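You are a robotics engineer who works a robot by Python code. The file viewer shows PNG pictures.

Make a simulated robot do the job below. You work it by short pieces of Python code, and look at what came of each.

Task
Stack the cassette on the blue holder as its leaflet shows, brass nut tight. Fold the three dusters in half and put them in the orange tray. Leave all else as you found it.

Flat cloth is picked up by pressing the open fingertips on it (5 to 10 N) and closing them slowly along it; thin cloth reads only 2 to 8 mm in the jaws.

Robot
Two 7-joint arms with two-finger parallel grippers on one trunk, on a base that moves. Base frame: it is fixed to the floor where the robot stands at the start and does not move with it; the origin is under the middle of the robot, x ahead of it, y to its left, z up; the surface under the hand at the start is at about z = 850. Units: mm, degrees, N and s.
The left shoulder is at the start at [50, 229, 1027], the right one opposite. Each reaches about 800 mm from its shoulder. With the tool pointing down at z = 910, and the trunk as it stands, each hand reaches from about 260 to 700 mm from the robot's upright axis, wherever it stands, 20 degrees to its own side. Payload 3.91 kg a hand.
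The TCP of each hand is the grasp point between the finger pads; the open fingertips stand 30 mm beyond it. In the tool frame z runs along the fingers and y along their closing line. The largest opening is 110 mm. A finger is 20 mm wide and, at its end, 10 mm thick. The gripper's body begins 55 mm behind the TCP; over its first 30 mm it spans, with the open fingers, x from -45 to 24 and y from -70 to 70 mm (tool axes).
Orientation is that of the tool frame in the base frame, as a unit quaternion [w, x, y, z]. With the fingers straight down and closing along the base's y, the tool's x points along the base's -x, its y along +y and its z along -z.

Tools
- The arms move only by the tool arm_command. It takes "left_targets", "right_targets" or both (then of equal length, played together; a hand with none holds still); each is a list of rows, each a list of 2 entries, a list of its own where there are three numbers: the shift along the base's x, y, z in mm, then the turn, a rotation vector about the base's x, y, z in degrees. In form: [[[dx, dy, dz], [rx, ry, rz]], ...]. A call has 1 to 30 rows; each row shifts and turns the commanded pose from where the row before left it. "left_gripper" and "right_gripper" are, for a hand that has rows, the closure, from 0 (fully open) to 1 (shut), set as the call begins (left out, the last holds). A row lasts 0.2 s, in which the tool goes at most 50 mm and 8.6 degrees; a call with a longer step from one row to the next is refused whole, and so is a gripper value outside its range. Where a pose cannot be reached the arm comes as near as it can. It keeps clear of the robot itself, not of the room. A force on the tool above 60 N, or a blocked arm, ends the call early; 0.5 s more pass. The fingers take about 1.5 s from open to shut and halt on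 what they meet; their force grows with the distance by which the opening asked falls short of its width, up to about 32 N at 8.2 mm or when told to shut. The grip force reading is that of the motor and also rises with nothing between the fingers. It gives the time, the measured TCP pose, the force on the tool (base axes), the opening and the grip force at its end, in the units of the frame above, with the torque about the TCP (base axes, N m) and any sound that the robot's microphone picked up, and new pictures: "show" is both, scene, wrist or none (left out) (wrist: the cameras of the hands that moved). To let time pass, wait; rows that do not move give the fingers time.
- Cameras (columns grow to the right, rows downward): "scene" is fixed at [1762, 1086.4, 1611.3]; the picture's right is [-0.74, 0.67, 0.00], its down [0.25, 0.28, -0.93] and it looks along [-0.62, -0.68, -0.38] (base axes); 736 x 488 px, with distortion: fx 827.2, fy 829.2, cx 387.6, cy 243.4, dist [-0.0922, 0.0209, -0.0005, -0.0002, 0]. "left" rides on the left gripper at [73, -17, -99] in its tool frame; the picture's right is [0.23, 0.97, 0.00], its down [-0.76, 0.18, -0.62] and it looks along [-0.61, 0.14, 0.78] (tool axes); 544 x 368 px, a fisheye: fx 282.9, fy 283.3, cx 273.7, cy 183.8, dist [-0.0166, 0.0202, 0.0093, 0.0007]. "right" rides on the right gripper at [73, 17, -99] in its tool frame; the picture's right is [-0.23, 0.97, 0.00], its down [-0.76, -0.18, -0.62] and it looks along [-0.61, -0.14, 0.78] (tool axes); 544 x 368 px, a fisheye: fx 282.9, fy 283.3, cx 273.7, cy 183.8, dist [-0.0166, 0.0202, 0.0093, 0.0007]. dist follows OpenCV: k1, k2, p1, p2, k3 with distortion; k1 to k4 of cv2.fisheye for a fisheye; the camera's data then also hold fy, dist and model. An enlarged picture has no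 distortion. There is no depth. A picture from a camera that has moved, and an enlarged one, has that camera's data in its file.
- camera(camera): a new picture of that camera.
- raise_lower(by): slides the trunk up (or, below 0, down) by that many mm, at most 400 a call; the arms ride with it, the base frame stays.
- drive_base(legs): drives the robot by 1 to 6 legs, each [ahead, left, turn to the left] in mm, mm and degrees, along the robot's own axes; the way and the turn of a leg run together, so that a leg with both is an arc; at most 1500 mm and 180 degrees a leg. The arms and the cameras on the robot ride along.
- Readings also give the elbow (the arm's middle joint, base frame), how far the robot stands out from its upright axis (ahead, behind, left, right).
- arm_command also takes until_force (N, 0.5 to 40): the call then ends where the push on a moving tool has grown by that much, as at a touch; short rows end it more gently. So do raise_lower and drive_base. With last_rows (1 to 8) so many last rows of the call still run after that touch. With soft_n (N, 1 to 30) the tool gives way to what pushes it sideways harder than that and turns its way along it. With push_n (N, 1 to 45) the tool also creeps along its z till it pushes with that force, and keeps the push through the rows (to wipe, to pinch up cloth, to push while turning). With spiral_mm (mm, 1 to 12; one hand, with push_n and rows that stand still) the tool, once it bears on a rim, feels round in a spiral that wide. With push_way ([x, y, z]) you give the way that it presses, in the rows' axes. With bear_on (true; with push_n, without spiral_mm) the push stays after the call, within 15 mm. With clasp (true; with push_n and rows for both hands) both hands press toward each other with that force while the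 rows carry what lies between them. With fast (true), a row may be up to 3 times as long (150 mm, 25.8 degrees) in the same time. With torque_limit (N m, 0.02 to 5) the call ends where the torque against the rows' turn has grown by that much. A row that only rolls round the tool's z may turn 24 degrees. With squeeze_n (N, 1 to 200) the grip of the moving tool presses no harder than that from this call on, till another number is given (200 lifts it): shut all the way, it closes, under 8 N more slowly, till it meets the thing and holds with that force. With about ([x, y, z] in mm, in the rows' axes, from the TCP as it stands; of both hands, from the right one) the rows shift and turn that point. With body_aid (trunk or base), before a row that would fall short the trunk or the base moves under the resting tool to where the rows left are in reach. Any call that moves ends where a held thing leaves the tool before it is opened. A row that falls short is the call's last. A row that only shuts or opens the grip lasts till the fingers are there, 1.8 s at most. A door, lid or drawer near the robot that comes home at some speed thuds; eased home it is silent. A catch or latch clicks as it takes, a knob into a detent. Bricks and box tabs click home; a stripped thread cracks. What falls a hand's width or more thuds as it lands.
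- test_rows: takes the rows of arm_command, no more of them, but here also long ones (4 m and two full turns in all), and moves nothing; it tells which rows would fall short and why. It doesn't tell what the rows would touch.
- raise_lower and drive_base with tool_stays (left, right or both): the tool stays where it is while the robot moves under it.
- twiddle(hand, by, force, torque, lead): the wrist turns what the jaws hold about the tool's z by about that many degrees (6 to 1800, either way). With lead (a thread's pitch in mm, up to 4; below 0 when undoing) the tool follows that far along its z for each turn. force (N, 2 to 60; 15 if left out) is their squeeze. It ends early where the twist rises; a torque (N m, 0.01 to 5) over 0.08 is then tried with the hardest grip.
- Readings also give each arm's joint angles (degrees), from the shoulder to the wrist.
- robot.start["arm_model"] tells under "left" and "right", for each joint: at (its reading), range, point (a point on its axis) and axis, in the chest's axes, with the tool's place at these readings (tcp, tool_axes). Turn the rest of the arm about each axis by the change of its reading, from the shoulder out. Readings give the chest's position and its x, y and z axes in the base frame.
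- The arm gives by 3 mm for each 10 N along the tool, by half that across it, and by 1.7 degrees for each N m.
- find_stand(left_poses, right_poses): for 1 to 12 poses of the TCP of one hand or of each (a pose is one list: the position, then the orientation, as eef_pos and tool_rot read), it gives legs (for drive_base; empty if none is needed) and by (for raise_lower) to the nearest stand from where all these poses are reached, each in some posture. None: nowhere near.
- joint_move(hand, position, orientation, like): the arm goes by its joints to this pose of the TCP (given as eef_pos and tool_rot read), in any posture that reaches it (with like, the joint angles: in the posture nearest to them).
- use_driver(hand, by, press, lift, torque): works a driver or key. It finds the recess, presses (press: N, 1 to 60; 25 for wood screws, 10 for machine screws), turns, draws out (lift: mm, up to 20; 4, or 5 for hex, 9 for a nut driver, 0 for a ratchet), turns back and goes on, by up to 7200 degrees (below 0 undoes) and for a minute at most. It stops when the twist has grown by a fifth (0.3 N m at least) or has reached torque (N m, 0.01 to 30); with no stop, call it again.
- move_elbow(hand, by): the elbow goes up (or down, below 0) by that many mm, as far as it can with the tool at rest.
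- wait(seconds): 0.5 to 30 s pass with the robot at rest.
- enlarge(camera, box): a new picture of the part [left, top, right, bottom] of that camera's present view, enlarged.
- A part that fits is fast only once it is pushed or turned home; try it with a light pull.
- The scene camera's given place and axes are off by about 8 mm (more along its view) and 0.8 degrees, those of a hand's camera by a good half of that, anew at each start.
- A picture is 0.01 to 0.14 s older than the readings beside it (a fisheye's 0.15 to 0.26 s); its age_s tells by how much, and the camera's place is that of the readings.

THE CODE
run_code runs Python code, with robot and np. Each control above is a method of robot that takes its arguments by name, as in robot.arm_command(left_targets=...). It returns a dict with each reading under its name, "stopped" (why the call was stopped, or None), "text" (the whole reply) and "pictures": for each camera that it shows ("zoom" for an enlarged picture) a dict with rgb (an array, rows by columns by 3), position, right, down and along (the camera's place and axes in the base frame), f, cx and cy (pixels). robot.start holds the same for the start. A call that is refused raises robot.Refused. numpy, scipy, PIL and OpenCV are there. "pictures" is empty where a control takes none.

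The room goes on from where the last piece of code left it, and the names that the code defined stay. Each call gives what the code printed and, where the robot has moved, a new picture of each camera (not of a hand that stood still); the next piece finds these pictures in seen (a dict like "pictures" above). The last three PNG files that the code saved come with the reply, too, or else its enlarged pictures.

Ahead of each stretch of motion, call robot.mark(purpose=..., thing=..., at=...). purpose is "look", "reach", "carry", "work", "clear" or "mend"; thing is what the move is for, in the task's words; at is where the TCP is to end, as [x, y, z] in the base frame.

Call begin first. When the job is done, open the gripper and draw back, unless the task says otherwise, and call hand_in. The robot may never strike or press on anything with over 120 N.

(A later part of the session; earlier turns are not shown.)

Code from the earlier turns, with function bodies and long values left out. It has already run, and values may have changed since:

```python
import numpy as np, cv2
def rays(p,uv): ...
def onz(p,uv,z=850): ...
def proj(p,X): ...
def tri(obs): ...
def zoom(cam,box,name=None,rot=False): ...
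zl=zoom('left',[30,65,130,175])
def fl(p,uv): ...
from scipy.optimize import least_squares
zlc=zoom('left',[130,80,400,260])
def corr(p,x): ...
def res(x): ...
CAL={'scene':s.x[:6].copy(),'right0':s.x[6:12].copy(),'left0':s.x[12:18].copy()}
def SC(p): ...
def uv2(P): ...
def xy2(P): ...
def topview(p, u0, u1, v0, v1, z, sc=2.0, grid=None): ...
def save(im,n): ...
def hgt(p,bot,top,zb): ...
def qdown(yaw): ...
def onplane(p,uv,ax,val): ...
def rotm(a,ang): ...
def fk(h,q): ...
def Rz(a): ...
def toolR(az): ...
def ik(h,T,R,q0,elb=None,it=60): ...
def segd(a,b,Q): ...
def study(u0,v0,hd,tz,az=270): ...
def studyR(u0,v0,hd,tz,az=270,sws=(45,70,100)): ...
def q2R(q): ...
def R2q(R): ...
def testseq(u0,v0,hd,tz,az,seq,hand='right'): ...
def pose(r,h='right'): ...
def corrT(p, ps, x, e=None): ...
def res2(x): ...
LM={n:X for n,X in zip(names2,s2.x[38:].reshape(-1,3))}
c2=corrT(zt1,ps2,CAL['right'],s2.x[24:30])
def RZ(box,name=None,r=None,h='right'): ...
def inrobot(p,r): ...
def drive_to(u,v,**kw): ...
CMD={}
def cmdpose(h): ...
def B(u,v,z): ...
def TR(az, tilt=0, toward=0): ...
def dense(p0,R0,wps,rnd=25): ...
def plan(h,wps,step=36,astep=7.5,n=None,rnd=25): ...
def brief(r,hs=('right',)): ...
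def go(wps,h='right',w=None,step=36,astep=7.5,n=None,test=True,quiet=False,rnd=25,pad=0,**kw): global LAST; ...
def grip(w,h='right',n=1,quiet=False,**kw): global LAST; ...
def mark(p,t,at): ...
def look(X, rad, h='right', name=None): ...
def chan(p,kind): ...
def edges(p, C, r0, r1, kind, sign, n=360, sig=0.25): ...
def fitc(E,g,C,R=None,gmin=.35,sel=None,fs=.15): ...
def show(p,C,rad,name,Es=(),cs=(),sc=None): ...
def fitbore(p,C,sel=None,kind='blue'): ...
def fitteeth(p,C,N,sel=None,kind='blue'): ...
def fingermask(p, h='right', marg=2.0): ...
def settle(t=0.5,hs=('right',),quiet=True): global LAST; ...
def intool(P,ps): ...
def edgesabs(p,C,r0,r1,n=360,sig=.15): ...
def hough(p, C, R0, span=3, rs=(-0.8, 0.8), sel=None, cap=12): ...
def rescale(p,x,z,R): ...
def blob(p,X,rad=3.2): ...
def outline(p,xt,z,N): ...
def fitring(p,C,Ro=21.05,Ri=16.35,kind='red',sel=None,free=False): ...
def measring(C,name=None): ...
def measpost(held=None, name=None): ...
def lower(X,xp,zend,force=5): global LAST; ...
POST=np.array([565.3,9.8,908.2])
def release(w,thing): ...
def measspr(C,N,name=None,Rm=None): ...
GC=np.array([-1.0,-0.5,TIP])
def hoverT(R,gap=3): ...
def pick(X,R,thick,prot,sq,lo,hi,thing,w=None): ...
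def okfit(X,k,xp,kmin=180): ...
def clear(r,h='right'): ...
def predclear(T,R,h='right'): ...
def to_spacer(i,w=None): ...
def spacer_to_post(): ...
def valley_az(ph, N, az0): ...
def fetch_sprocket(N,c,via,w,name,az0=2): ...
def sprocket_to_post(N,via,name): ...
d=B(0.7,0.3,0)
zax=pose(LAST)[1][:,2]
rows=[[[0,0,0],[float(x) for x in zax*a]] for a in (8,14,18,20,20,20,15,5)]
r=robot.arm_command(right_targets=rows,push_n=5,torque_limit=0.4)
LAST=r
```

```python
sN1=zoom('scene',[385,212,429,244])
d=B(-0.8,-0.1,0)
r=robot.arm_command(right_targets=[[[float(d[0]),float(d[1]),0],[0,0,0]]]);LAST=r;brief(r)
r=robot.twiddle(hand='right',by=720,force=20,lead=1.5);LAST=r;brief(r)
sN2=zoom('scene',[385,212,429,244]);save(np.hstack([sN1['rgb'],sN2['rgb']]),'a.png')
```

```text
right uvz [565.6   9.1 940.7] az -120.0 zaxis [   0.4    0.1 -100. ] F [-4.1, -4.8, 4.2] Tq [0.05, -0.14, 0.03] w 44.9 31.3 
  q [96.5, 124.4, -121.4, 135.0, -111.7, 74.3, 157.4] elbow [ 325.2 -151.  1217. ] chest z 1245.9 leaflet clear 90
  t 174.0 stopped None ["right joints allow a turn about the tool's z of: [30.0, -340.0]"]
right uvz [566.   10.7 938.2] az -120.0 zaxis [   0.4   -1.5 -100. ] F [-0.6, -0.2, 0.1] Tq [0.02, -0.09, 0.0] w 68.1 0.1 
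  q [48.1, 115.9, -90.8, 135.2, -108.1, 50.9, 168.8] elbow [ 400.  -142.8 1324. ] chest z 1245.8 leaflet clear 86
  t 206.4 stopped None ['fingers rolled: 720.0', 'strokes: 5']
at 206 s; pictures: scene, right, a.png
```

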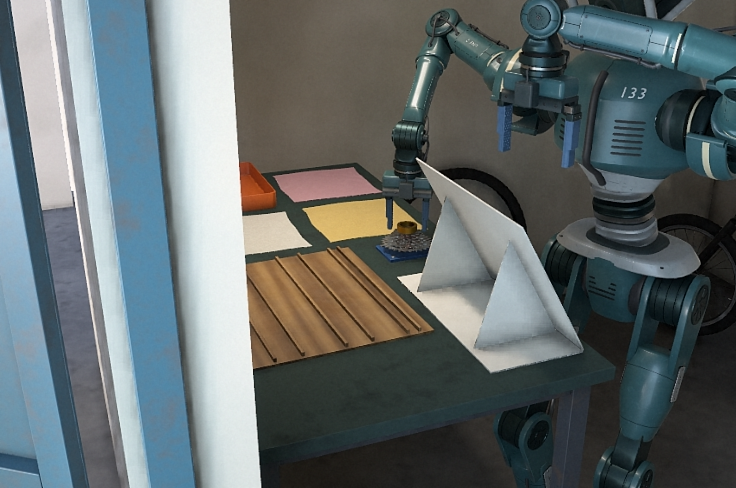

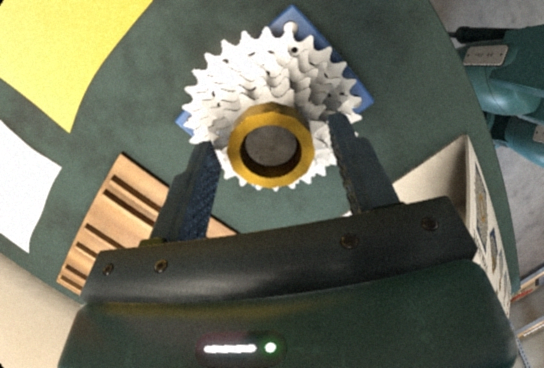

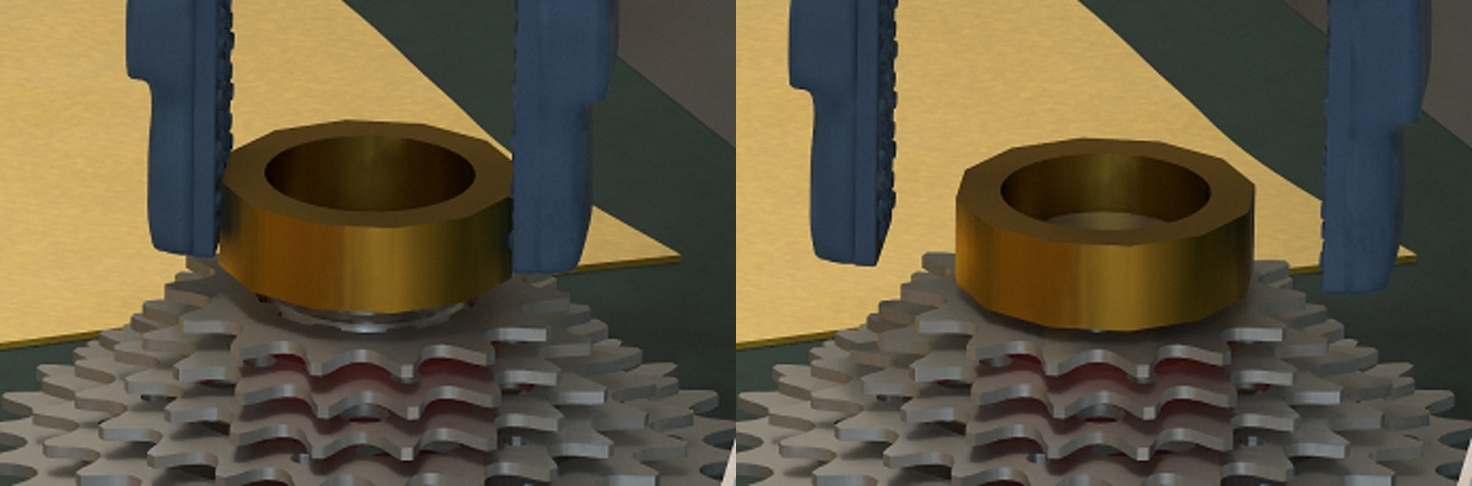

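```python
r=robot.twiddle(hand='right',by=720,force=20,lead=1.5,torque=1.0);LAST=r;brief(r)
sN3=zoom('scene',[385,212,429,244]);save(np.hstack([sN2['rgb'],sN3['rgb']]),'a.png')
```

```text
right uvz [565.9  11.3 936. ] az 60.1 zaxis [   1.4   -0.7 -100. ] F [-0.5, 0.1, 0.0] Tq [-0.02, -0.08, 0.0] w 68.4 0.0 
  q [12.6, 119.2, -67.4, 135.2, -108.7, 33.4, -2.8] elbow [ 457.3 -110.2 1379.1] chest z 1245.7 leaflet clear 87
  t 243.7 stopped None ['fingers rolled: 720.0', 'strokes: 6']
at 244 s; pictures: scene, right, a.png
```

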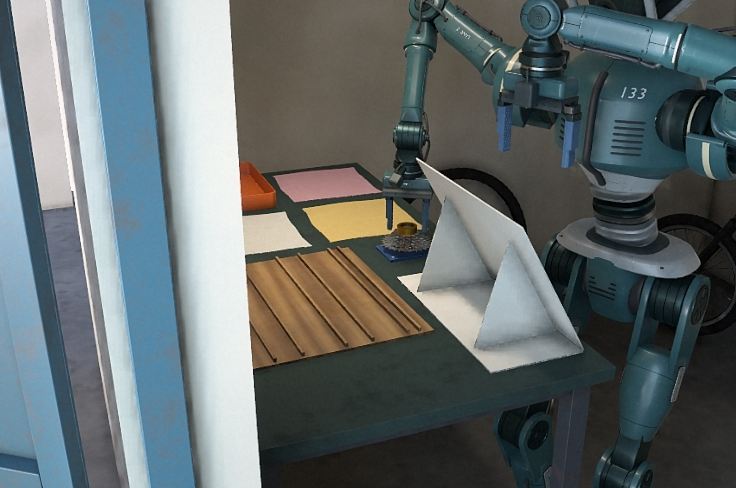

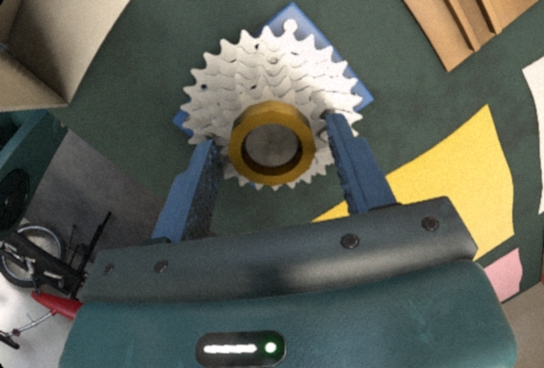

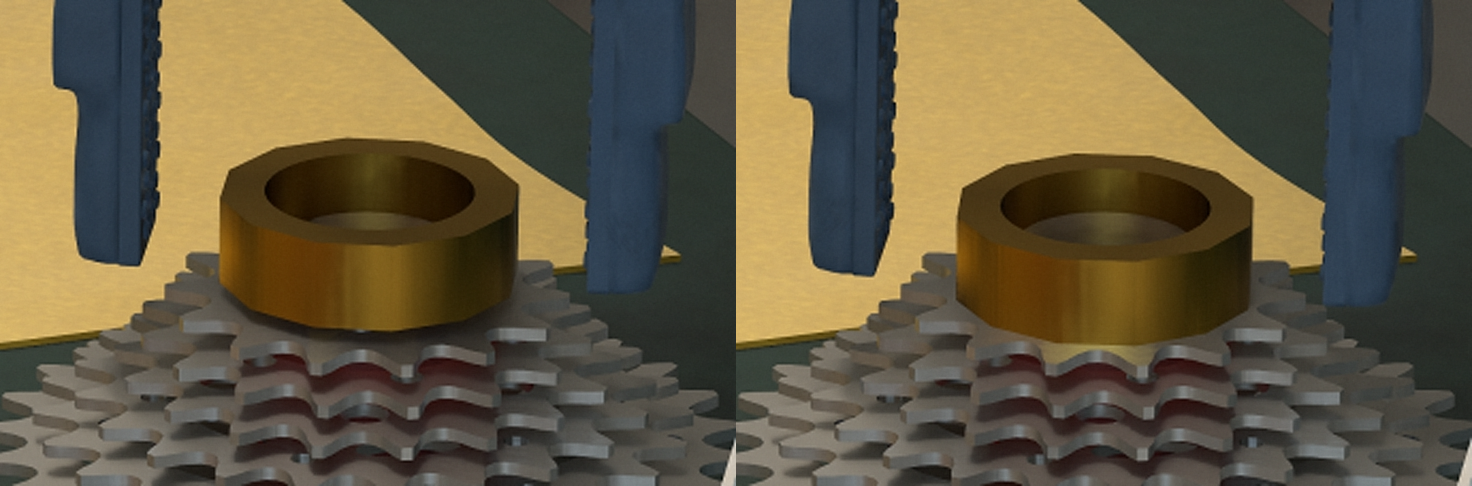

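```python
print(r['text'])
settle()
def nutview(name):
    C=np.array([565.6,10.6,915.2]);p=look(xy2(C),34);xn,s_=hough(p,C,16.3,3,(-.5,.5),fingermask(p));X=rescale(p,xn,C[2],16.32)
    E,g,th=edgesabs(p,np.array([xn[0],xn[1],C[2]]),21.6,24.4,720);m=fingermask(p)(E)
    def f(x,sel):
        d=E[sel,:2]-xn[:2];a=np.degrees(np.arctan2(d[:,1],d[:,0]));return np.hypot(*d.T)*np.cos(np.radians((a-x[0]+15)%30-15))-x[1]
    b=min((least_squares(f,[a,22.6],args=(m,),loss='cauchy',f_scale=.08) for a in range(0,30,5)),key=lambda s:s.cost)
    print('nut',np.round(X,2).tolist(),'flat normal %.1f'%(b.x[0]%30),round(b.x[1],2),(np.abs(b.fun)<.12).sum())
    show(p,C,32,name,[E[m]],[xn]);return X,b.x[0]%30
Xn,fa=nutview('a.png')
zoom('scene',[392,222,422,244],'b.png')
```

```text
clock: 243.7
left_eef_pos: [751.1, 327.7, 1260.2]
left_tool_rot: [0.0, -0.028, 1.0, 0.001]
left_force: [-0.5, 0.2, 0.1]
left_mean force: [-0.42, 0.1, 0.08]
left_wrist_torque: [-0.02, -0.07, 0.01]
left_width: 110.0
left_grip_force: 0.1
left_joint angles: [121.6, 23.2, -93.1, 92.2, -60.6, 98.2, -109.3]
left_elbow: [621.2, 594.1, 1398.2]
right_eef_pos: [535.6, -182.9, 936.0]
right_tool_rot: [0.007, 0.939, 0.343, 0.003]
right_force: [-0.5, 0.1, 0.0]
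right_mean force: [-0.51, -0.03, 0.16]
right_wrist_torque: [-0.02, -0.08, 0.0]
right_width: 68.4
right_grip_force: 0.0
right_joint angles: [12.6, 119.2, -67.4, 135.2, -108.7, 33.4, -2.8]
right_elbow: [392.0, -260.0, 1379.1]
trunk travel left (down, up): [-466.0, 37.0]
robot x, y, heading: [339.4, 244.3, 2.8]
stands out: [460.0, 300.0, 390.0, 570.0]
chest position: [338.3, 246.4, 1245.7]
chest axes: [[0.9987, 0.05, 0.0], [-0.05, 0.9987, 0.0], [0.0, 0.0, 1.0]]
stops so far: 1
fingers rolled: 720.0
strokes: 6
nut [565.7, 10.64, 913.34] flat normal 3.1 22.37 661
at 244 s; pictures: scene, a.png, b.png
```

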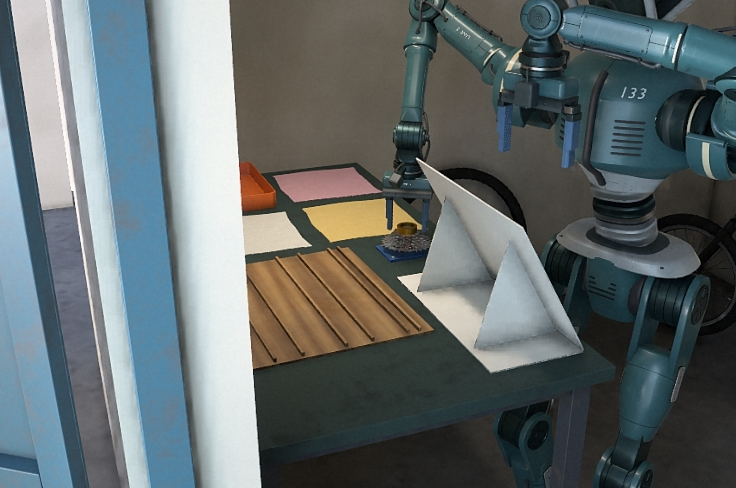

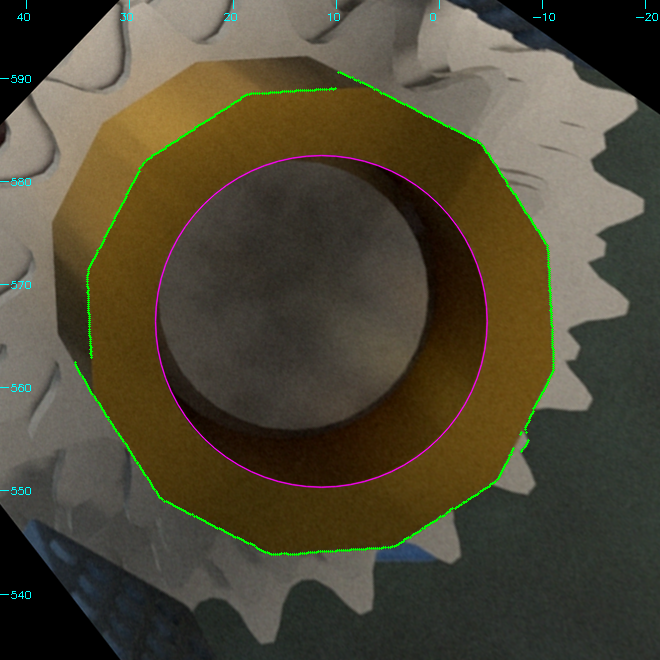

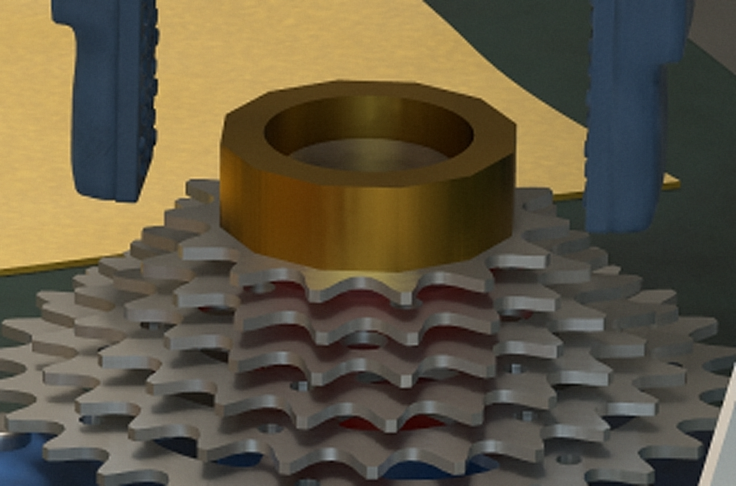

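```python
mark('work','brass nut',pose(LAST)[0])
r=robot.arm_command(right_targets=[[[0,0,0],[0,0,3.0]],[[0,0,0],[0,0,0]],[[0,0,0],[0,0,0]],[[0,0,0],[0,0,0]]],right_gripper=1.0,squeeze_n=200);LAST=r;brief(r)
zax=pose(LAST)[1][:,2]
rows=[[[0,0,0],[float(x) for x in zax*a]] for a in [2,3]+[4]*22]
r=robot.arm_command(right_targets=rows,torque_limit=0.9);LAST=r;brief(r)
settle(quiet=False)
Xn,fa=nutview('a.png')
```

```text
right uvz [566.   11.4 935.9] az 63.1 zaxis [   1.5   -0.5 -100. ] F [-0.7, -0.1, 0.1] Tq [-0.22, -0.3, -0.07] w 44.9 31.8 
  q [12.1, 119.2, -67.1, 135.2, -108.8, 33.1, -5.7] elbow [ 458.3 -110.1 1380.1] chest z 1245.7 leaflet clear 87
  t 245.4 stopped None ["right joints allow a turn about the tool's z of: [180.0, -230.0]"]
right uvz [566.2  11.5 935.9] az 54.0 zaxis [   1.2   -0.3 -100. ] F [0.0, -0.1, 0.7] Tq [0.21, 0.11, -0.21] w 45.0 31.9 
  q [13.7, 118.8, -67.9, 135.1, -108.2, 34.2, 2.6] elbow [ 455.7 -111.9 1377. ] chest z 1245.7 leaflet clear 87
  t 247.3 stopped stopped in row 4 (right hand): the torque grew by the amount asked; the commanded pose is now the measured one ["right joints allow a turn about the tool's z of: [180.0, -240.0]", 'stopped in row 4 (right hand): the torque grew by the amount asked; the commanded pose is now the measured one']
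right uvz [566.2  11.5 935.9] az 54.1 zaxis [   1.    -0.3 -100. ] F [-0.3, -0.6, 0.5] Tq [-0.13, -0.13, -0.33] w 44.9 31.5 
  q [13.6, 118.8, -67.9, 135.0, -108.0, 34.1, 2.3] elbow [ 455.7 -111.9 1377. ] chest z 1245.7 leaflet clear 87
  t 247.8 stopped None []
nut [565.49, 10.61, 913.34] flat normal 25.3 22.34 436
at 248 s; pictures: scene, right, a.png
```

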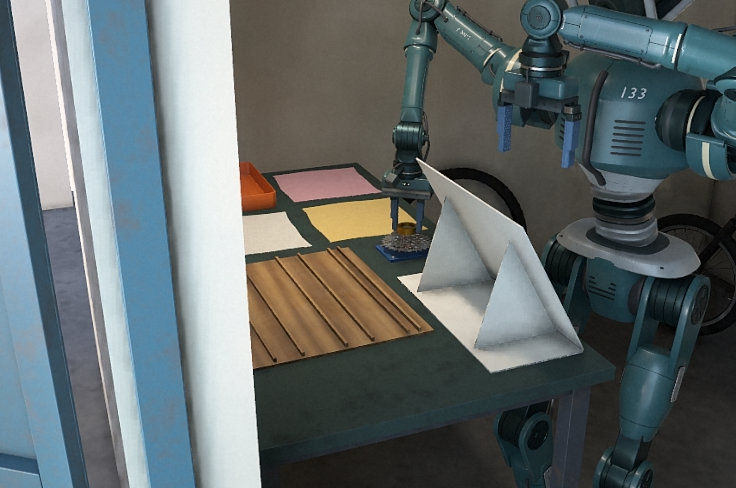

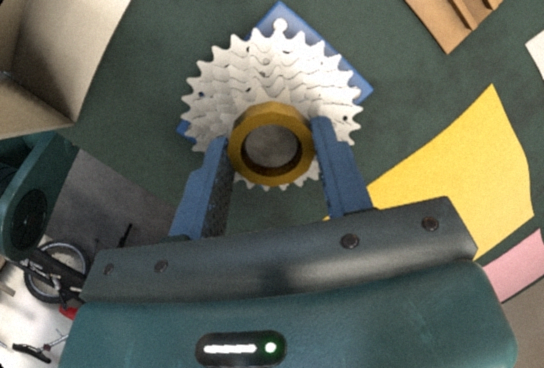

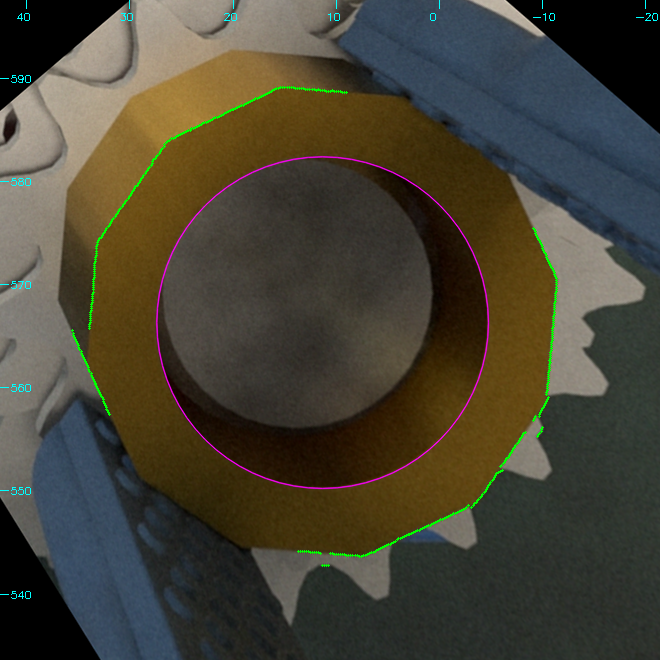

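```python
for i in range(3):
    LAST=robot.wait(seconds=0.5);print(LAST['right_wrist_torque'],LAST['right_force'])
def azof(r):
    t=uv2(pose(r)[1].T);return np.degrees(np.arctan2(t[0,1],t[0,0]))
for i in range(4):
    r=robot.arm_command(right_targets=[[[0,0,0],[float(x) for x in zax*0.75]]]*2+[[[0,0,0],[0,0,0]]]*2);LAST=r
    print(i,'az %.1f'%azof(r),r['right_wrist_torque'],r['right_width'],r['stopped'],[l for l in r['text'].split('\n') if 'sound' in l or 'hear' in l])
    if r['right_wrist_torque'][2]>0.75: break
Xn,fa=nutview('a.png')
```

```text
[0.48, 0.19, -0.13] [-0.1, -1.3, 1.0]
[0.27, 0.07, -0.07] [-0.8, -0.7, 0.4]
[-0.47, -0.32, -0.17] [-1.0, 0.2, 0.1]
0 az 54.3 [0.05, 0.01, 0.72] 44.9 None []
1 az 53.1 [0.09, 0.0, 0.94] 45.0 None []
nut [565.55, 10.5, 913.35] flat normal 24.7 22.36 429
at 251 s; pictures: scene, a.png
```

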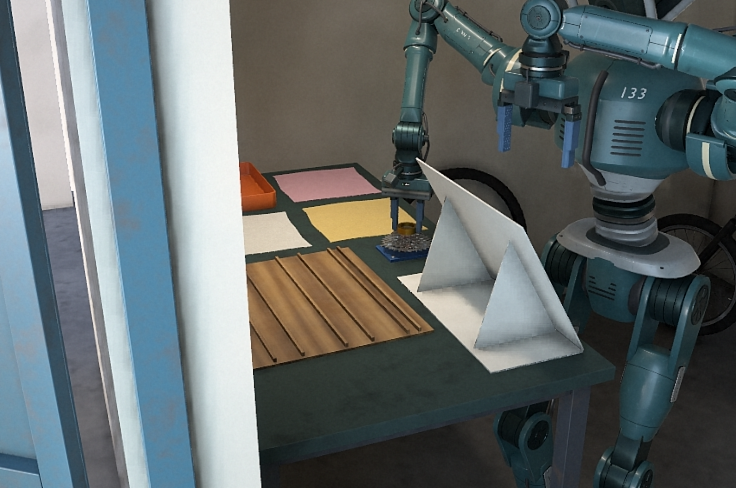

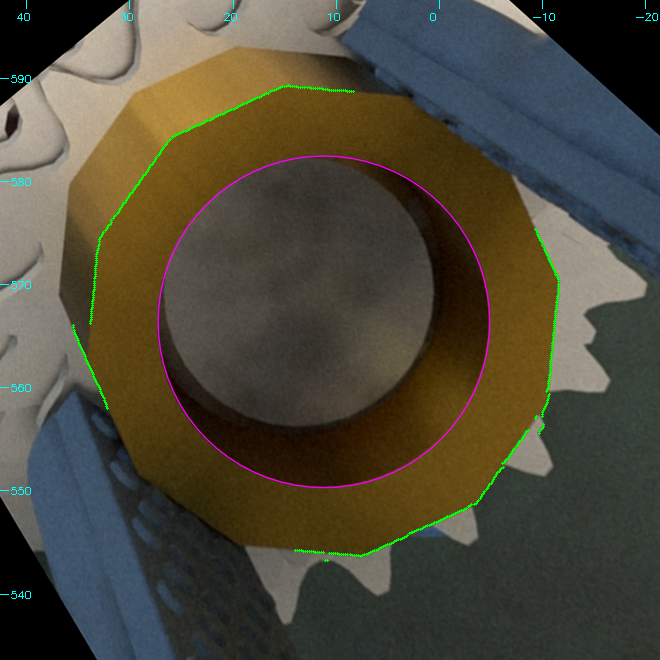

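```python
CMD.pop('right',None)
p0=pose(LAST)[0];mark('clear','brass nut',p0+B(15,-20,70))
r=grip(66,quiet=True)
CMD.pop('right',None);p0=pose(LAST)[0]
r=go([(p0+[0,0,28],None),(p0+B(45,-35,62),TR(45))],step=24,rnd=15,pad=1)
zoom('scene',[372,205,442,262],'a.png')
Z=SC(robot.camera(camera='scene')['pictures']['scene'])
for vv in (-1100,-1000,-900):
    o=uv2(Z['position']);dd=uv2(rays(Z,[(465,168),(526,232),(402,200)]));print(vv,o+dd*((vv-o[1])/dd[:,1])[:,None])
```

```text
right uvz [611.2 -23.2 997.9] az 45.0 zaxis [   0.7   -0.  -100. ] F [-0.5, 0.2, 0.0] Tq [-0.05, -0.07, 0.0] w 66.0 0.0 
  q [18.8, 127.2, -62.3, 127.6, -78.0, 40.2, -16.5] elbow [ 425.6  -99.4 1413. ] chest z 1245.7 leaflet clear 133
  t 253.5 stopped None ["right joints allow a turn about the tool's z of: [250.0, -150.0]"]
-1100 [[ -173.2 -1100.    643.2]
 [ -472.7 -1100.    331.4]
 [   92.5 -1100.    546.5]]
-1000 [[ -119.8 -1000.    678.5]
 [ -408.4 -1000.    378.1]
 [  136.  -1000.    585.4]]
-900 [[ -66.5 -900.   713.9]
 [-344.1 -900.   424.9]
 [ 179.6 -900.   624.2]]
at 254 s; pictures: scene, right, a.png
```

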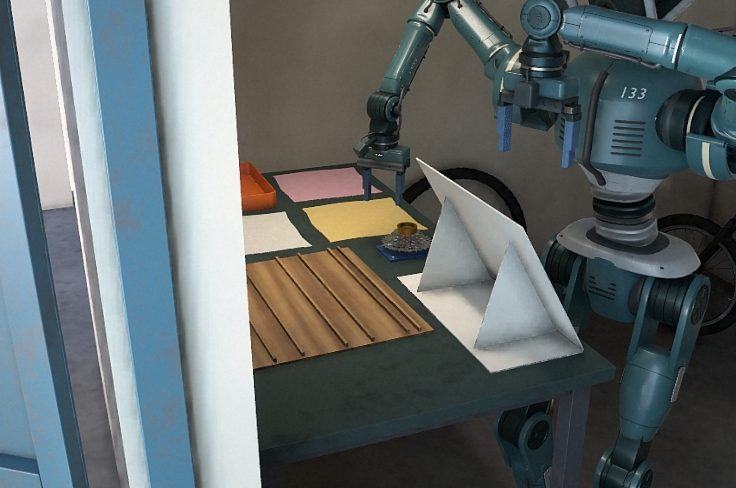

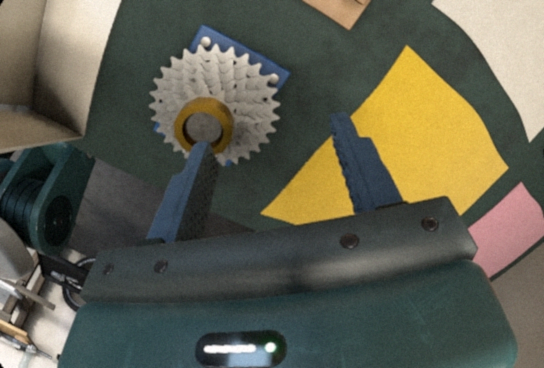

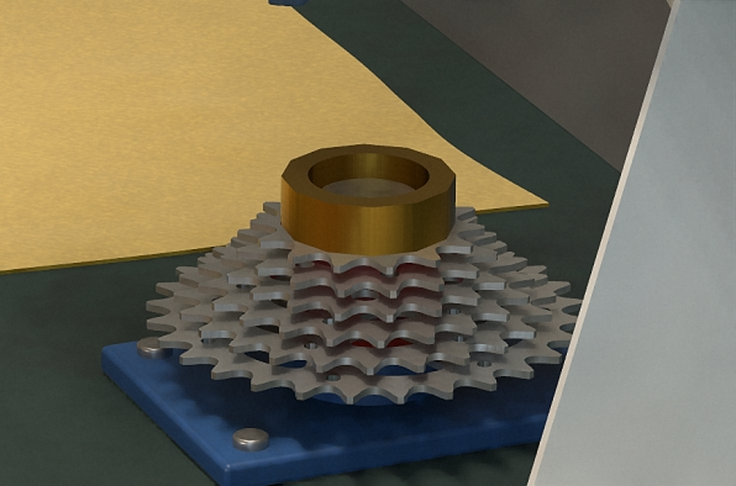

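```python
x,y,h=LAST['robot x, y, heading'];turn=-20-h
g=B(298,-332,0);dch=Rz(h).T@(g-[x,y,0]);a=np.radians(turn)
leg=Rz(-turn/2)@dch*(a/2)/np.sin(a/2);print(leg,turn)
mark('reach','yellow duster',B(582,-326,930))
r=robot.drive_base(legs=[[float(leg[0]),float(leg[1]),float(turn)]]);LAST=r;CMD.clear();brief(r,('left','right'))
print(uv2(np.array(r['robot x, y, heading'])),r['robot x, y, heading'],r['stands out'])
```

```text
[ -73.  -681.1    0. ] -22.8
left uvz [ 665.1  311.4 1260.1] az -163.9 zaxis [  -0.1    0.2 -100. ] F [-0.3, 0.2, -0.1] Tq [-0.04, -0.04, 0.02] w 110.0 0.0 
  q [121.6, 23.2, -93.1, 92.2, -60.6, 98.2, -109.3] elbow [ 479.6  541.7 1397.9] chest z 1245.7 leaflet clear 240
right uvz [ 609.3 -274.1  998. ] az 37.8 zaxis [   0.8   -0.2 -100. ] F [-0.5, 0.3, -0.1] Tq [-0.05, -0.06, 0.0] w 66.0 0.1 
  q [18.8, 127.2, -62.3, 127.6, -78.1, 40.2, -16.4] elbow [ 415.7 -327.5 1412.9] chest z 1245.7 leaflet clear 263
  t 260.2 stopped stopped in leg 1: the robot was blocked (the scanner: something stands in the base's way); the commanded pose is now the measured one ["stopped in leg 1: the robot was blocked (the scanner: something stands in the base's way); the commanded pose is now the measured one"]
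[279.9 139.8  -4.3] [310.8, 35.6, -4.3] [460.0, 300.0, 390.0, 550.0]
at 260 s; pictures: scene, right, left
```

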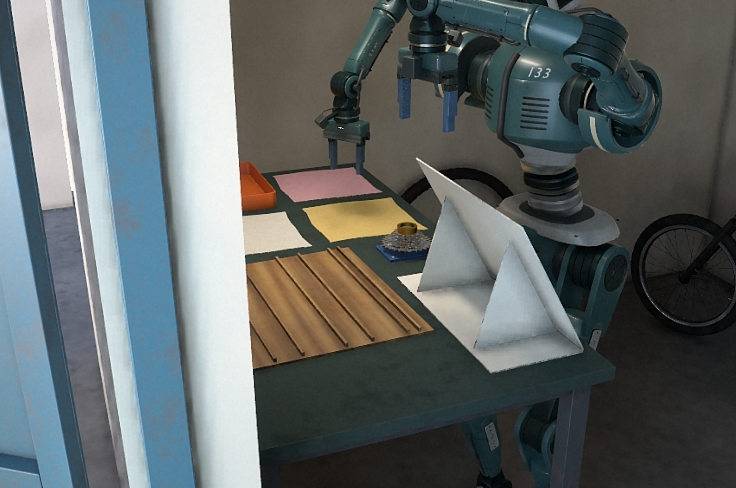

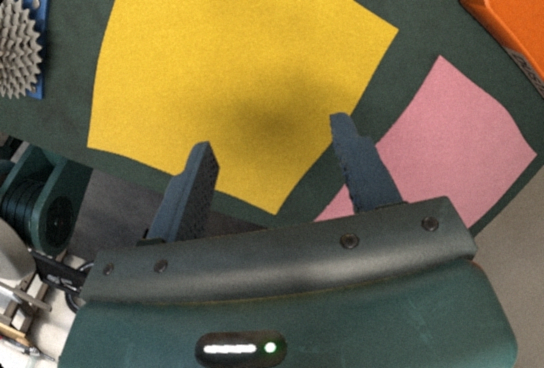

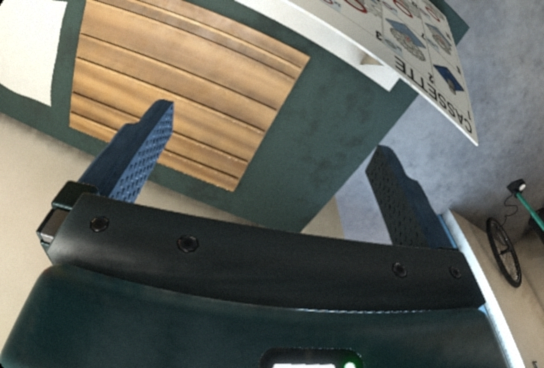

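```python
settle()
zoom('right',[0,110,190,300],'a.png')
zoom('right',[80,130,300,260],'b.png')
zoom('scene',[380,330,660,488],'c.png')
```

```text
at 261 s; pictures: scene, a.png, b.png, c.png
```

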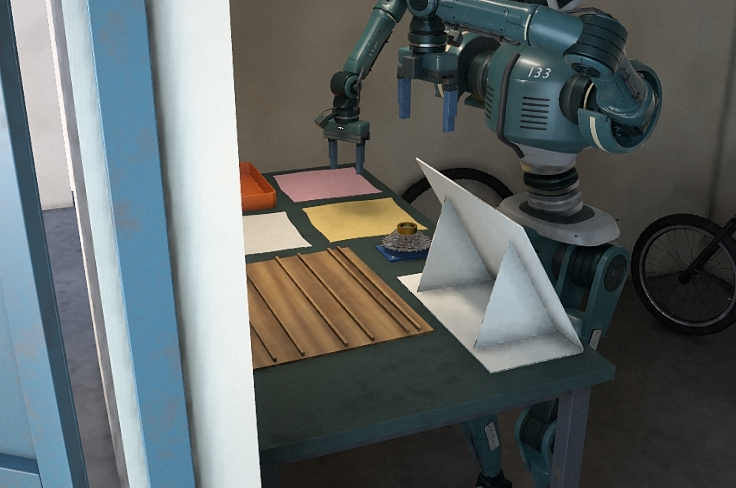

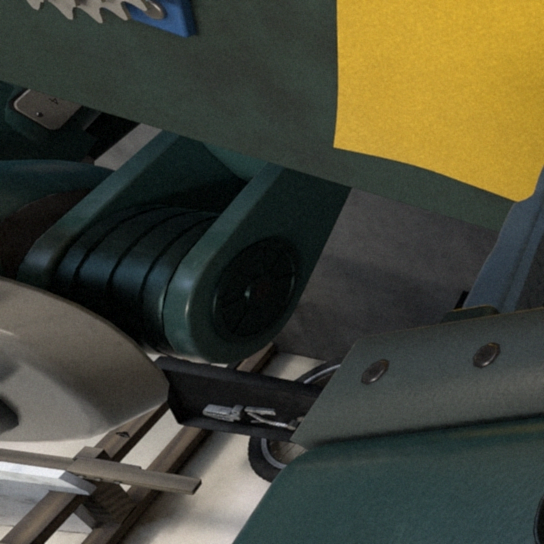

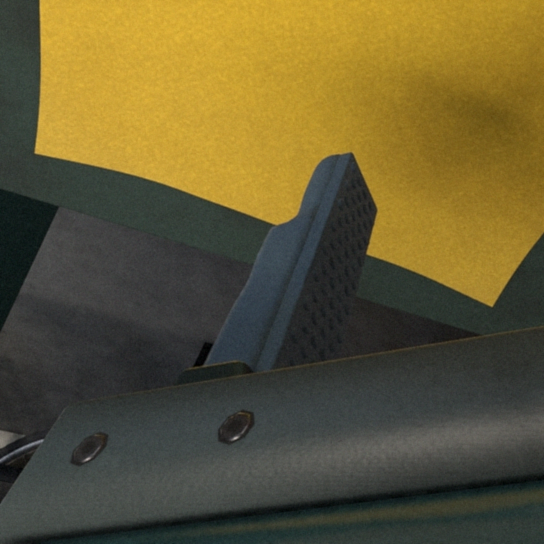

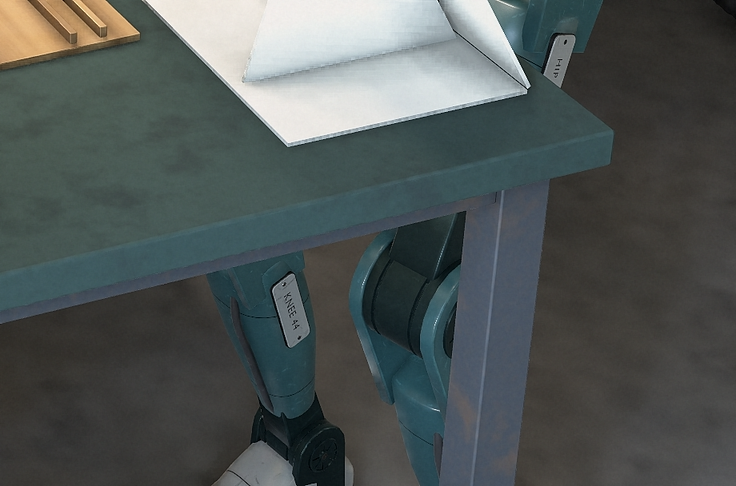

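```python
x,y,h=LAST['robot x, y, heading'];turn=-20-h
g=B(240,-50,0);dch=Rz(h).T@(g-[x,y,0]);a=np.radians(turn)
leg=Rz(-turn/2)@dch*(a/2)/np.sin(a/2);print(leg,turn)
mark('reach','white duster',B(882,-326,930))
r=robot.drive_base(legs=[[float(leg[0]),float(leg[1]),float(turn)],[28,-195,0]]);LAST=r;CMD.clear();brief(r,('left','right'))
print(uv2(np.array(r['robot x, y, heading'])),r['robot x, y, heading'],r['stands out'])
```

```text
[ -65.6 -183.1    0. ] -15.7
left uvz [ 686.7 -179.7 1260.1] az -179.3 zaxis [  -0.     0.2 -100. ] F [-0.3, 0.4, 0.1] Tq [-0.04, -0.04, 0.02] w 110.0 0.0 
  q [121.6, 23.2, -93.1, 92.2, -60.6, 98.2, -109.3] elbow [ 569.1   90.9 1397.8] chest z 1245.7 leaflet clear 212
right uvz [ 477.4 -729.8  998. ] az 22.4 zaxis [   0.8   -0.3 -100. ] F [-0.4, 0.5, -0.1] Tq [-0.07, -0.06, 0.01] w 66.0 0.1 
  q [18.8, 127.2, -62.3, 127.6, -78.1, 40.2, -16.4] elbow [ 276.2 -729.6 1413.1] chest z 1245.7 leaflet clear 626
  t 265.0 stopped None []
[ 270.2 -242.5  -19.6] [171.0, -320.3, -19.6] [460.0, 300.0, 390.0, 550.0]
at 265 s; pictures: scene, right, left
```

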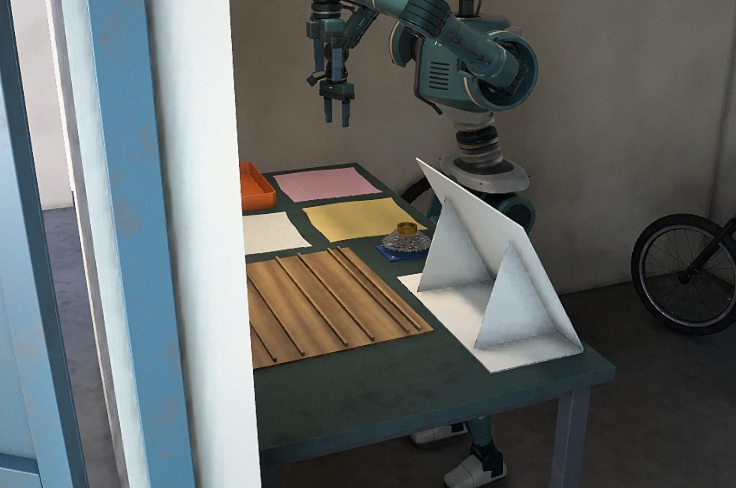

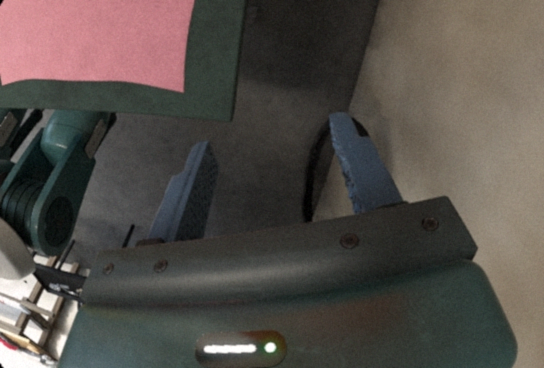

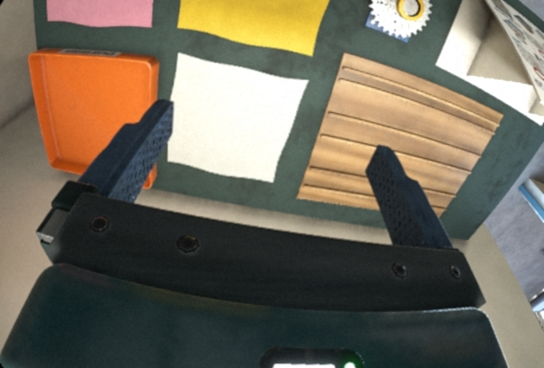

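```python
settle(hs=('left',))
psL=pose(LAST,'left')
L5=dict(fL=zoom('left',[115,80,205,170]),fR=zoom('left',[340,125,430,215]),w=zoom('left',[150,20,330,200],'b.png'),t=zoom('left',[10,25,180,195],'c.png'))
ims=[]
for k,sgn in (('fL',-1),('fR',1)):
    im=L5[k]['rgb'].copy()
    for x in(-9.8,9.8):
        q=proj(L5[k],psL[0]+psL[1]@[x,sgn*55,30])[0];cv2.circle(im,tuple(q.astype(int)),2,(255,0,0),-1);print(k,x,q)
    ims.append(im)
save(np.hstack(ims),'a.png')
```

```text
fL -9.8 [369.8 373.7]
fL 9.8 [368.7 209.6]
fR -9.8 [110.8 310.8]
fR 9.8 [187.4 168.5]
at 266 s; pictures: scene, b.png, c.png, a.png
```

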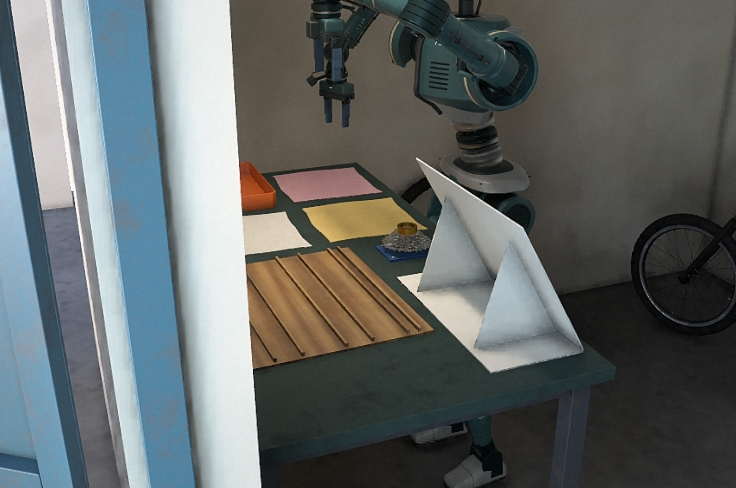

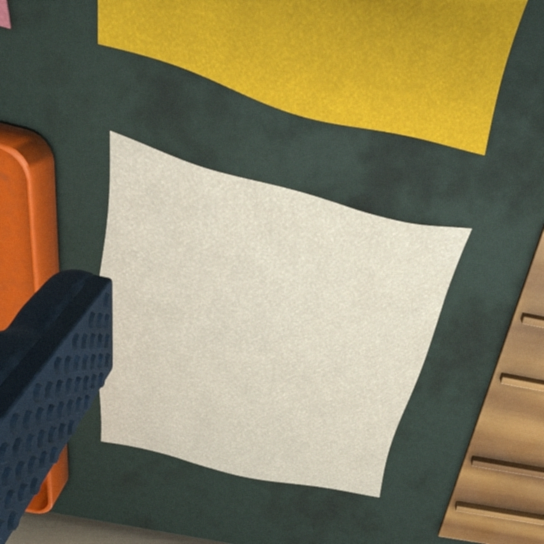

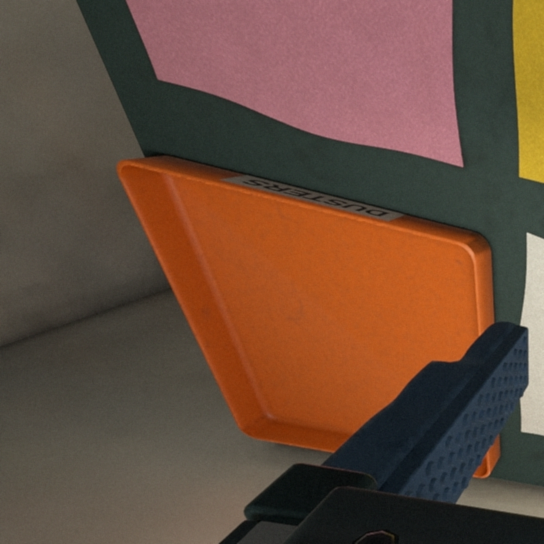

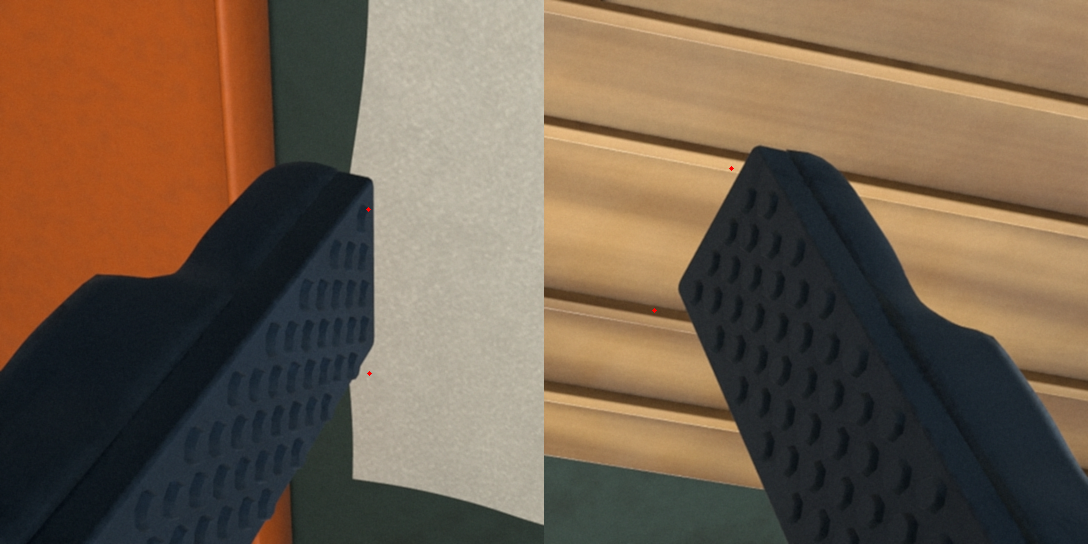

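```python
psL0=pose(robot.start,'left')
obs=[(L5['w'],(485,156),'yFL'),(L5['w'],(98,44),'yFR'),(L5['w'],(472,228),'wNL'),(L5['w'],(110,130),'wNR'),(L5['t'],(463,166),'pFL'),(L5['t'],(158,80),'pFR')]
obs0=[(zl,fl(zl,(328,362)),'sNR'),(zl,fl(zl,(327,141)),'top'),(zlc,(135,139),'leafBR')]
fingL=[('fL',1,-1,(372,177)),('fL',-1,-1,(373,347)),('fR',1,1,(212,143)),('fR',-1,1,(134,289))]
def res3(x):
    cm,e0,e1=x.reshape(3,6);sg=np.array([2,2,2,.2,.2,.2]);o=list(cm/[3,3,3,.35,.35,.35])+list(e0/sg)+list((e1-e0)/[2,2,1,.05,.05,.2])
    for p,uv,n in obs:o+=list((proj(corrT(p,psL,cm,e1),LM[n])[0]-uv)/1.5)
    for p,uv,n in obs0:o+=list((proj(corrT(p,psL0,cm,e0),LM[n])[0]-uv)/3)
    for k,sx,sy,uv in fingL:o+=list((proj(corrT(L5[k],psL,cm),psL[0]+psL[1]@[sx*9.8,sy*55,30])[0]-uv)/3)
    return np.array(o)
s3=least_squares(res3,np.zeros(18));print(s3.cost,np.round(s3.x.reshape(3,6),2).tolist());CAL['left']=s3.x[:6].copy()
cw=corrT(L5['w'],psL,CAL['left'],s3.x[12:]);ct=corrT(L5['t'],psL,CAL['left'],s3.x[12:])
print('white',uv2(onz(cw,[(472,228),(110,130),(101,441),(380,497)],851.3)))
im=topview(cw,690,1080,-400,-50,851.3,2,20);im2=topview(ct,720,1110,-720,-350,895,2,20);save(np.hstack([im,im2]),'a.png')
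for z in (890,895,900): print(z,uv2(onz(ct,[(117,163),(243,433),(482,478),(476,246)],z)).tolist(), uv2(onz(c2,[(166,356),(228,474)],z)).tolist())
```

```text
5.599368003339901 [[-3.88, -0.13, 0.69, 0.14, 0.01, 0.13], [-1.51, -2.39, 2.28, 0.0, -0.05, -0.13], [-2.01, -0.53, 2.0, 0.02, -0.05, -0.16]]
white [[ 756.7  -99.4  851.3]
 [ 752.  -347.6  851.3]
 [1002.7 -355.   851.3]
 [1006.7 -106.4  851.3]]
890 [[768.5333845839563, -679.9754409105212, 890.0], [1056.0658997086352, -680.2138441385536, 890.0], [1062.9033798437595, -394.8889342859695, 890.0], [765.2203211415534, -383.5134204663723, 890.0]] [[770.498304989818, -681.0337004468659, 890.0], [1063.787079334042, -684.7218308430645, 890.0]]
895 [[766.9121429023709, -674.8772534482947, 895.0], [1051.3900231987975, -675.1131239721451, 895.0], [1058.1548645753132, -392.8193961986584, 895.0], [763.63427617146, -381.5647314617729, 895.0]] [[766.9098955925908, -676.0237490360432, 895.0], [1057.4760969844092, -679.6776428540297, 895.0]]
900 [[765.2909012207854, -669.7790659860683, 900.0], [1046.7141466889598, -670.0124038057368, 900.0], [1053.406349306867, -390.7498581113472, 900.0], [762.0482312013665, -379.6160424571733, 900.0]] [[763.3214861953638, -671.013797625221, 900.0], [1051.1651146347767, -674.633454864995, 900.0]]
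at 266 s; pictures: a.png
```

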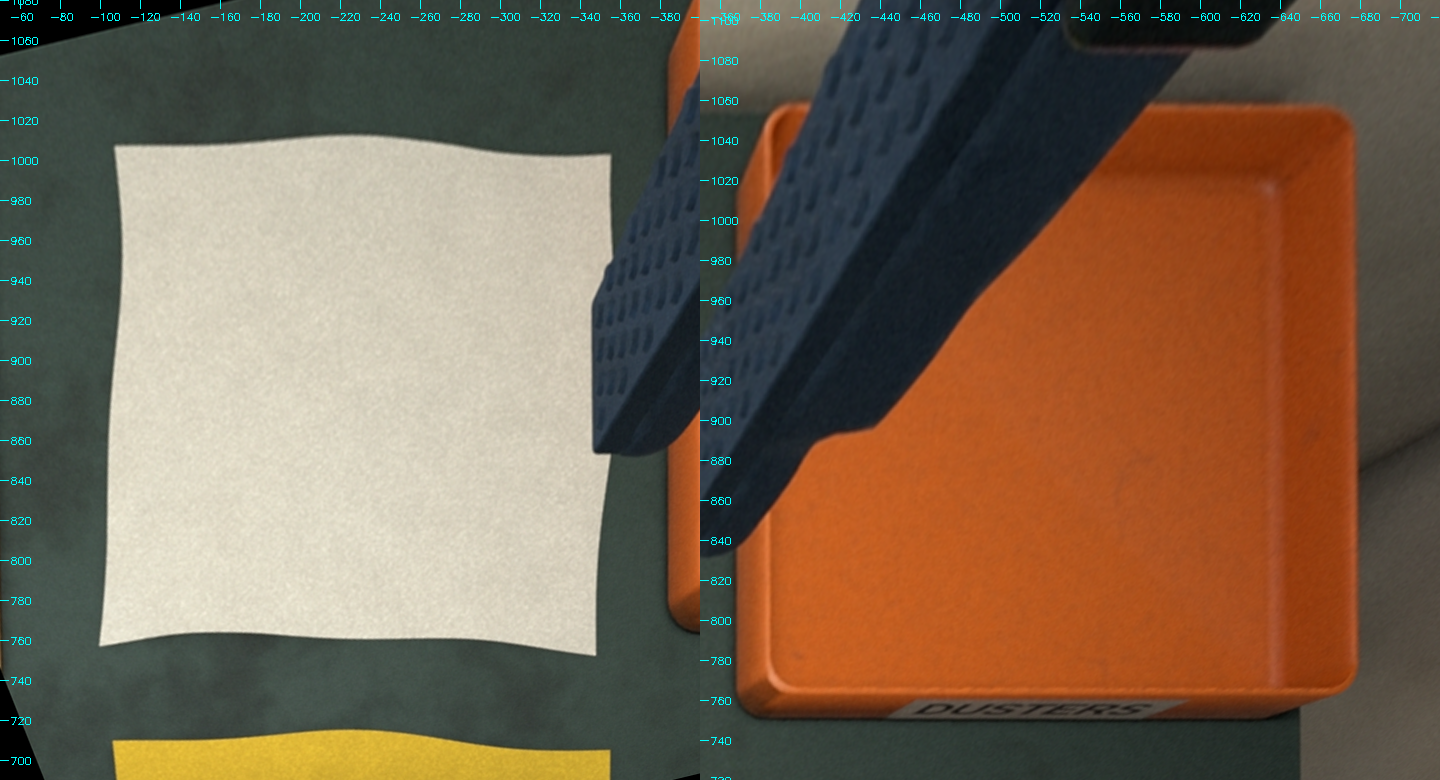

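```python
def ikw(h,T,R,sw,q0):
    A=np.array(LAST['chest axes']).T;c=np.array(LAST['chest position']);sg=1 if h=='left' else -1
    Tc=A.T@(T-c);Rc=A.T@R;w=Tc-Rc[:,2]*190;sh=np.array([50,sg*229,0]);d=w-sh;left=np.cross([0,0,1],d);left/=np.linalg.norm(left);up=np.cross(d,left);up/=np.linalg.norm(up)
    elb=(w+sh)/2+np.sqrt(max(305**2-d@d/4,900))*(np.cos(np.radians(sw))*up+sg*np.sin(np.radians(sw))*left)
    q,e,P=ik(h,Tc,Rc,q0,elb,80);return q,e
T=B(872,-330,1040);R=TR(270)
q1,e=ikw('right',T,R,70,[95,35,-115,50,-70,72,120]);print(q1,e)
q0=np.array(LAST['right_joint angles']);A=np.array(LAST['chest axes']);c=np.array(LAST['chest position']);zmin=2000
for t in np.linspace(0,1,9):
    Tt,Rt,P,_=fk('right',q0+(q1-q0)*t);print(round(t,2),uv2(Tt@A+c),np.round(uv2(Rt[:,2]@A),2),uv2(P[3]@A+c));zmin=min(zmin,(Tt@A+c)[2])
```

```text
[  97.     9.3 -110.    50.9  -72.5   80.   129.1] 0.00044952561879851085
0.0 [ 477.2 -730.1  997.6] [ 0. -0. -1.] [ 276.5 -730.1 1412.7]
0.12 [ 513.2 -721.8  950.6] [ 0.   0.1 -1. ] [ 281.8 -766.  1338.1]
0.25 [ 561.  -692.4  907.2] [ 0.   0.3 -1. ] [ 314.1 -782.  1266.8]
0.38 [ 618.  -645.   877.3] [-0.   0.4 -0.9] [ 368.8 -777.2 1209.9]
0.5 [ 679.3 -585.6  866.9] [-0.1  0.4 -0.9] [ 437.4 -752.1 1175.9]
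0.62 [ 739.5 -520.8  878.7] [-0.1  0.4 -0.9] [ 508.5 -708.5 1168.8]
0.75 [ 794.2 -455.5  912.4] [-0.1  0.3 -0.9] [ 570.5 -649.6 1187.6]
0.88 [ 839.9 -392.   966.8] [-0.1  0.2 -1. ] [ 613.2 -579.2 1226.5]
1.0 [ 872. -330. 1040.] [ 0.  0. -1.] [ 629.8 -502.1 1276.3]
at 266 s; pictures: none, as the robot has not moved
```

```python
rows,_=plan('right',[(B(872,-330,1040),TR(270))],step=42);print(len(rows),robot.test_rows(right_targets=rows)['text'])
rows,_=plan('right',[(B(640,-620,990),TR(330)),(B(872,-330,1040),TR(270))],step=42);print(len(rows),robot.test_rows(right_targets=rows)['text'])
rows,_=plan('left',[(B(880,-131,1040),TR(270))],step=42);print(len(rows),robot.test_rows(left_targets=rows)['text'])
p,R=pose(LAST)
for sw in (40,55,70,85): q,e=ikw('right',p,R,sw,[60,127,-90,128,-85,60,-16]);print(sw,q,e,(fk('right',q)[2][3]@A+c)[2])
```

```text
17 every row is in reach
18 every row is in reach
14 every row is in reach
40 [ 18.4 127.4 -62.1 127.6 -77.9  39.8 -16.5] 0.010511833822938159 1413.9076616409686
55 [ 39.9 122.2 -72.8 127.6 -85.9  53.4 -13.9] 0.010972544637385201 1363.8987799764775
70 [ 65.3 119.9 -87.7 127.6 -92.3  67.  -13.7] 0.011315618087176566 1303.730021312198
85 [  91.4  121.2 -103.2  127.6  -98.2   80.6  -15. ] 0.011513553145638667 1237.5024093074373
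at 266 s; pictures: scene
```

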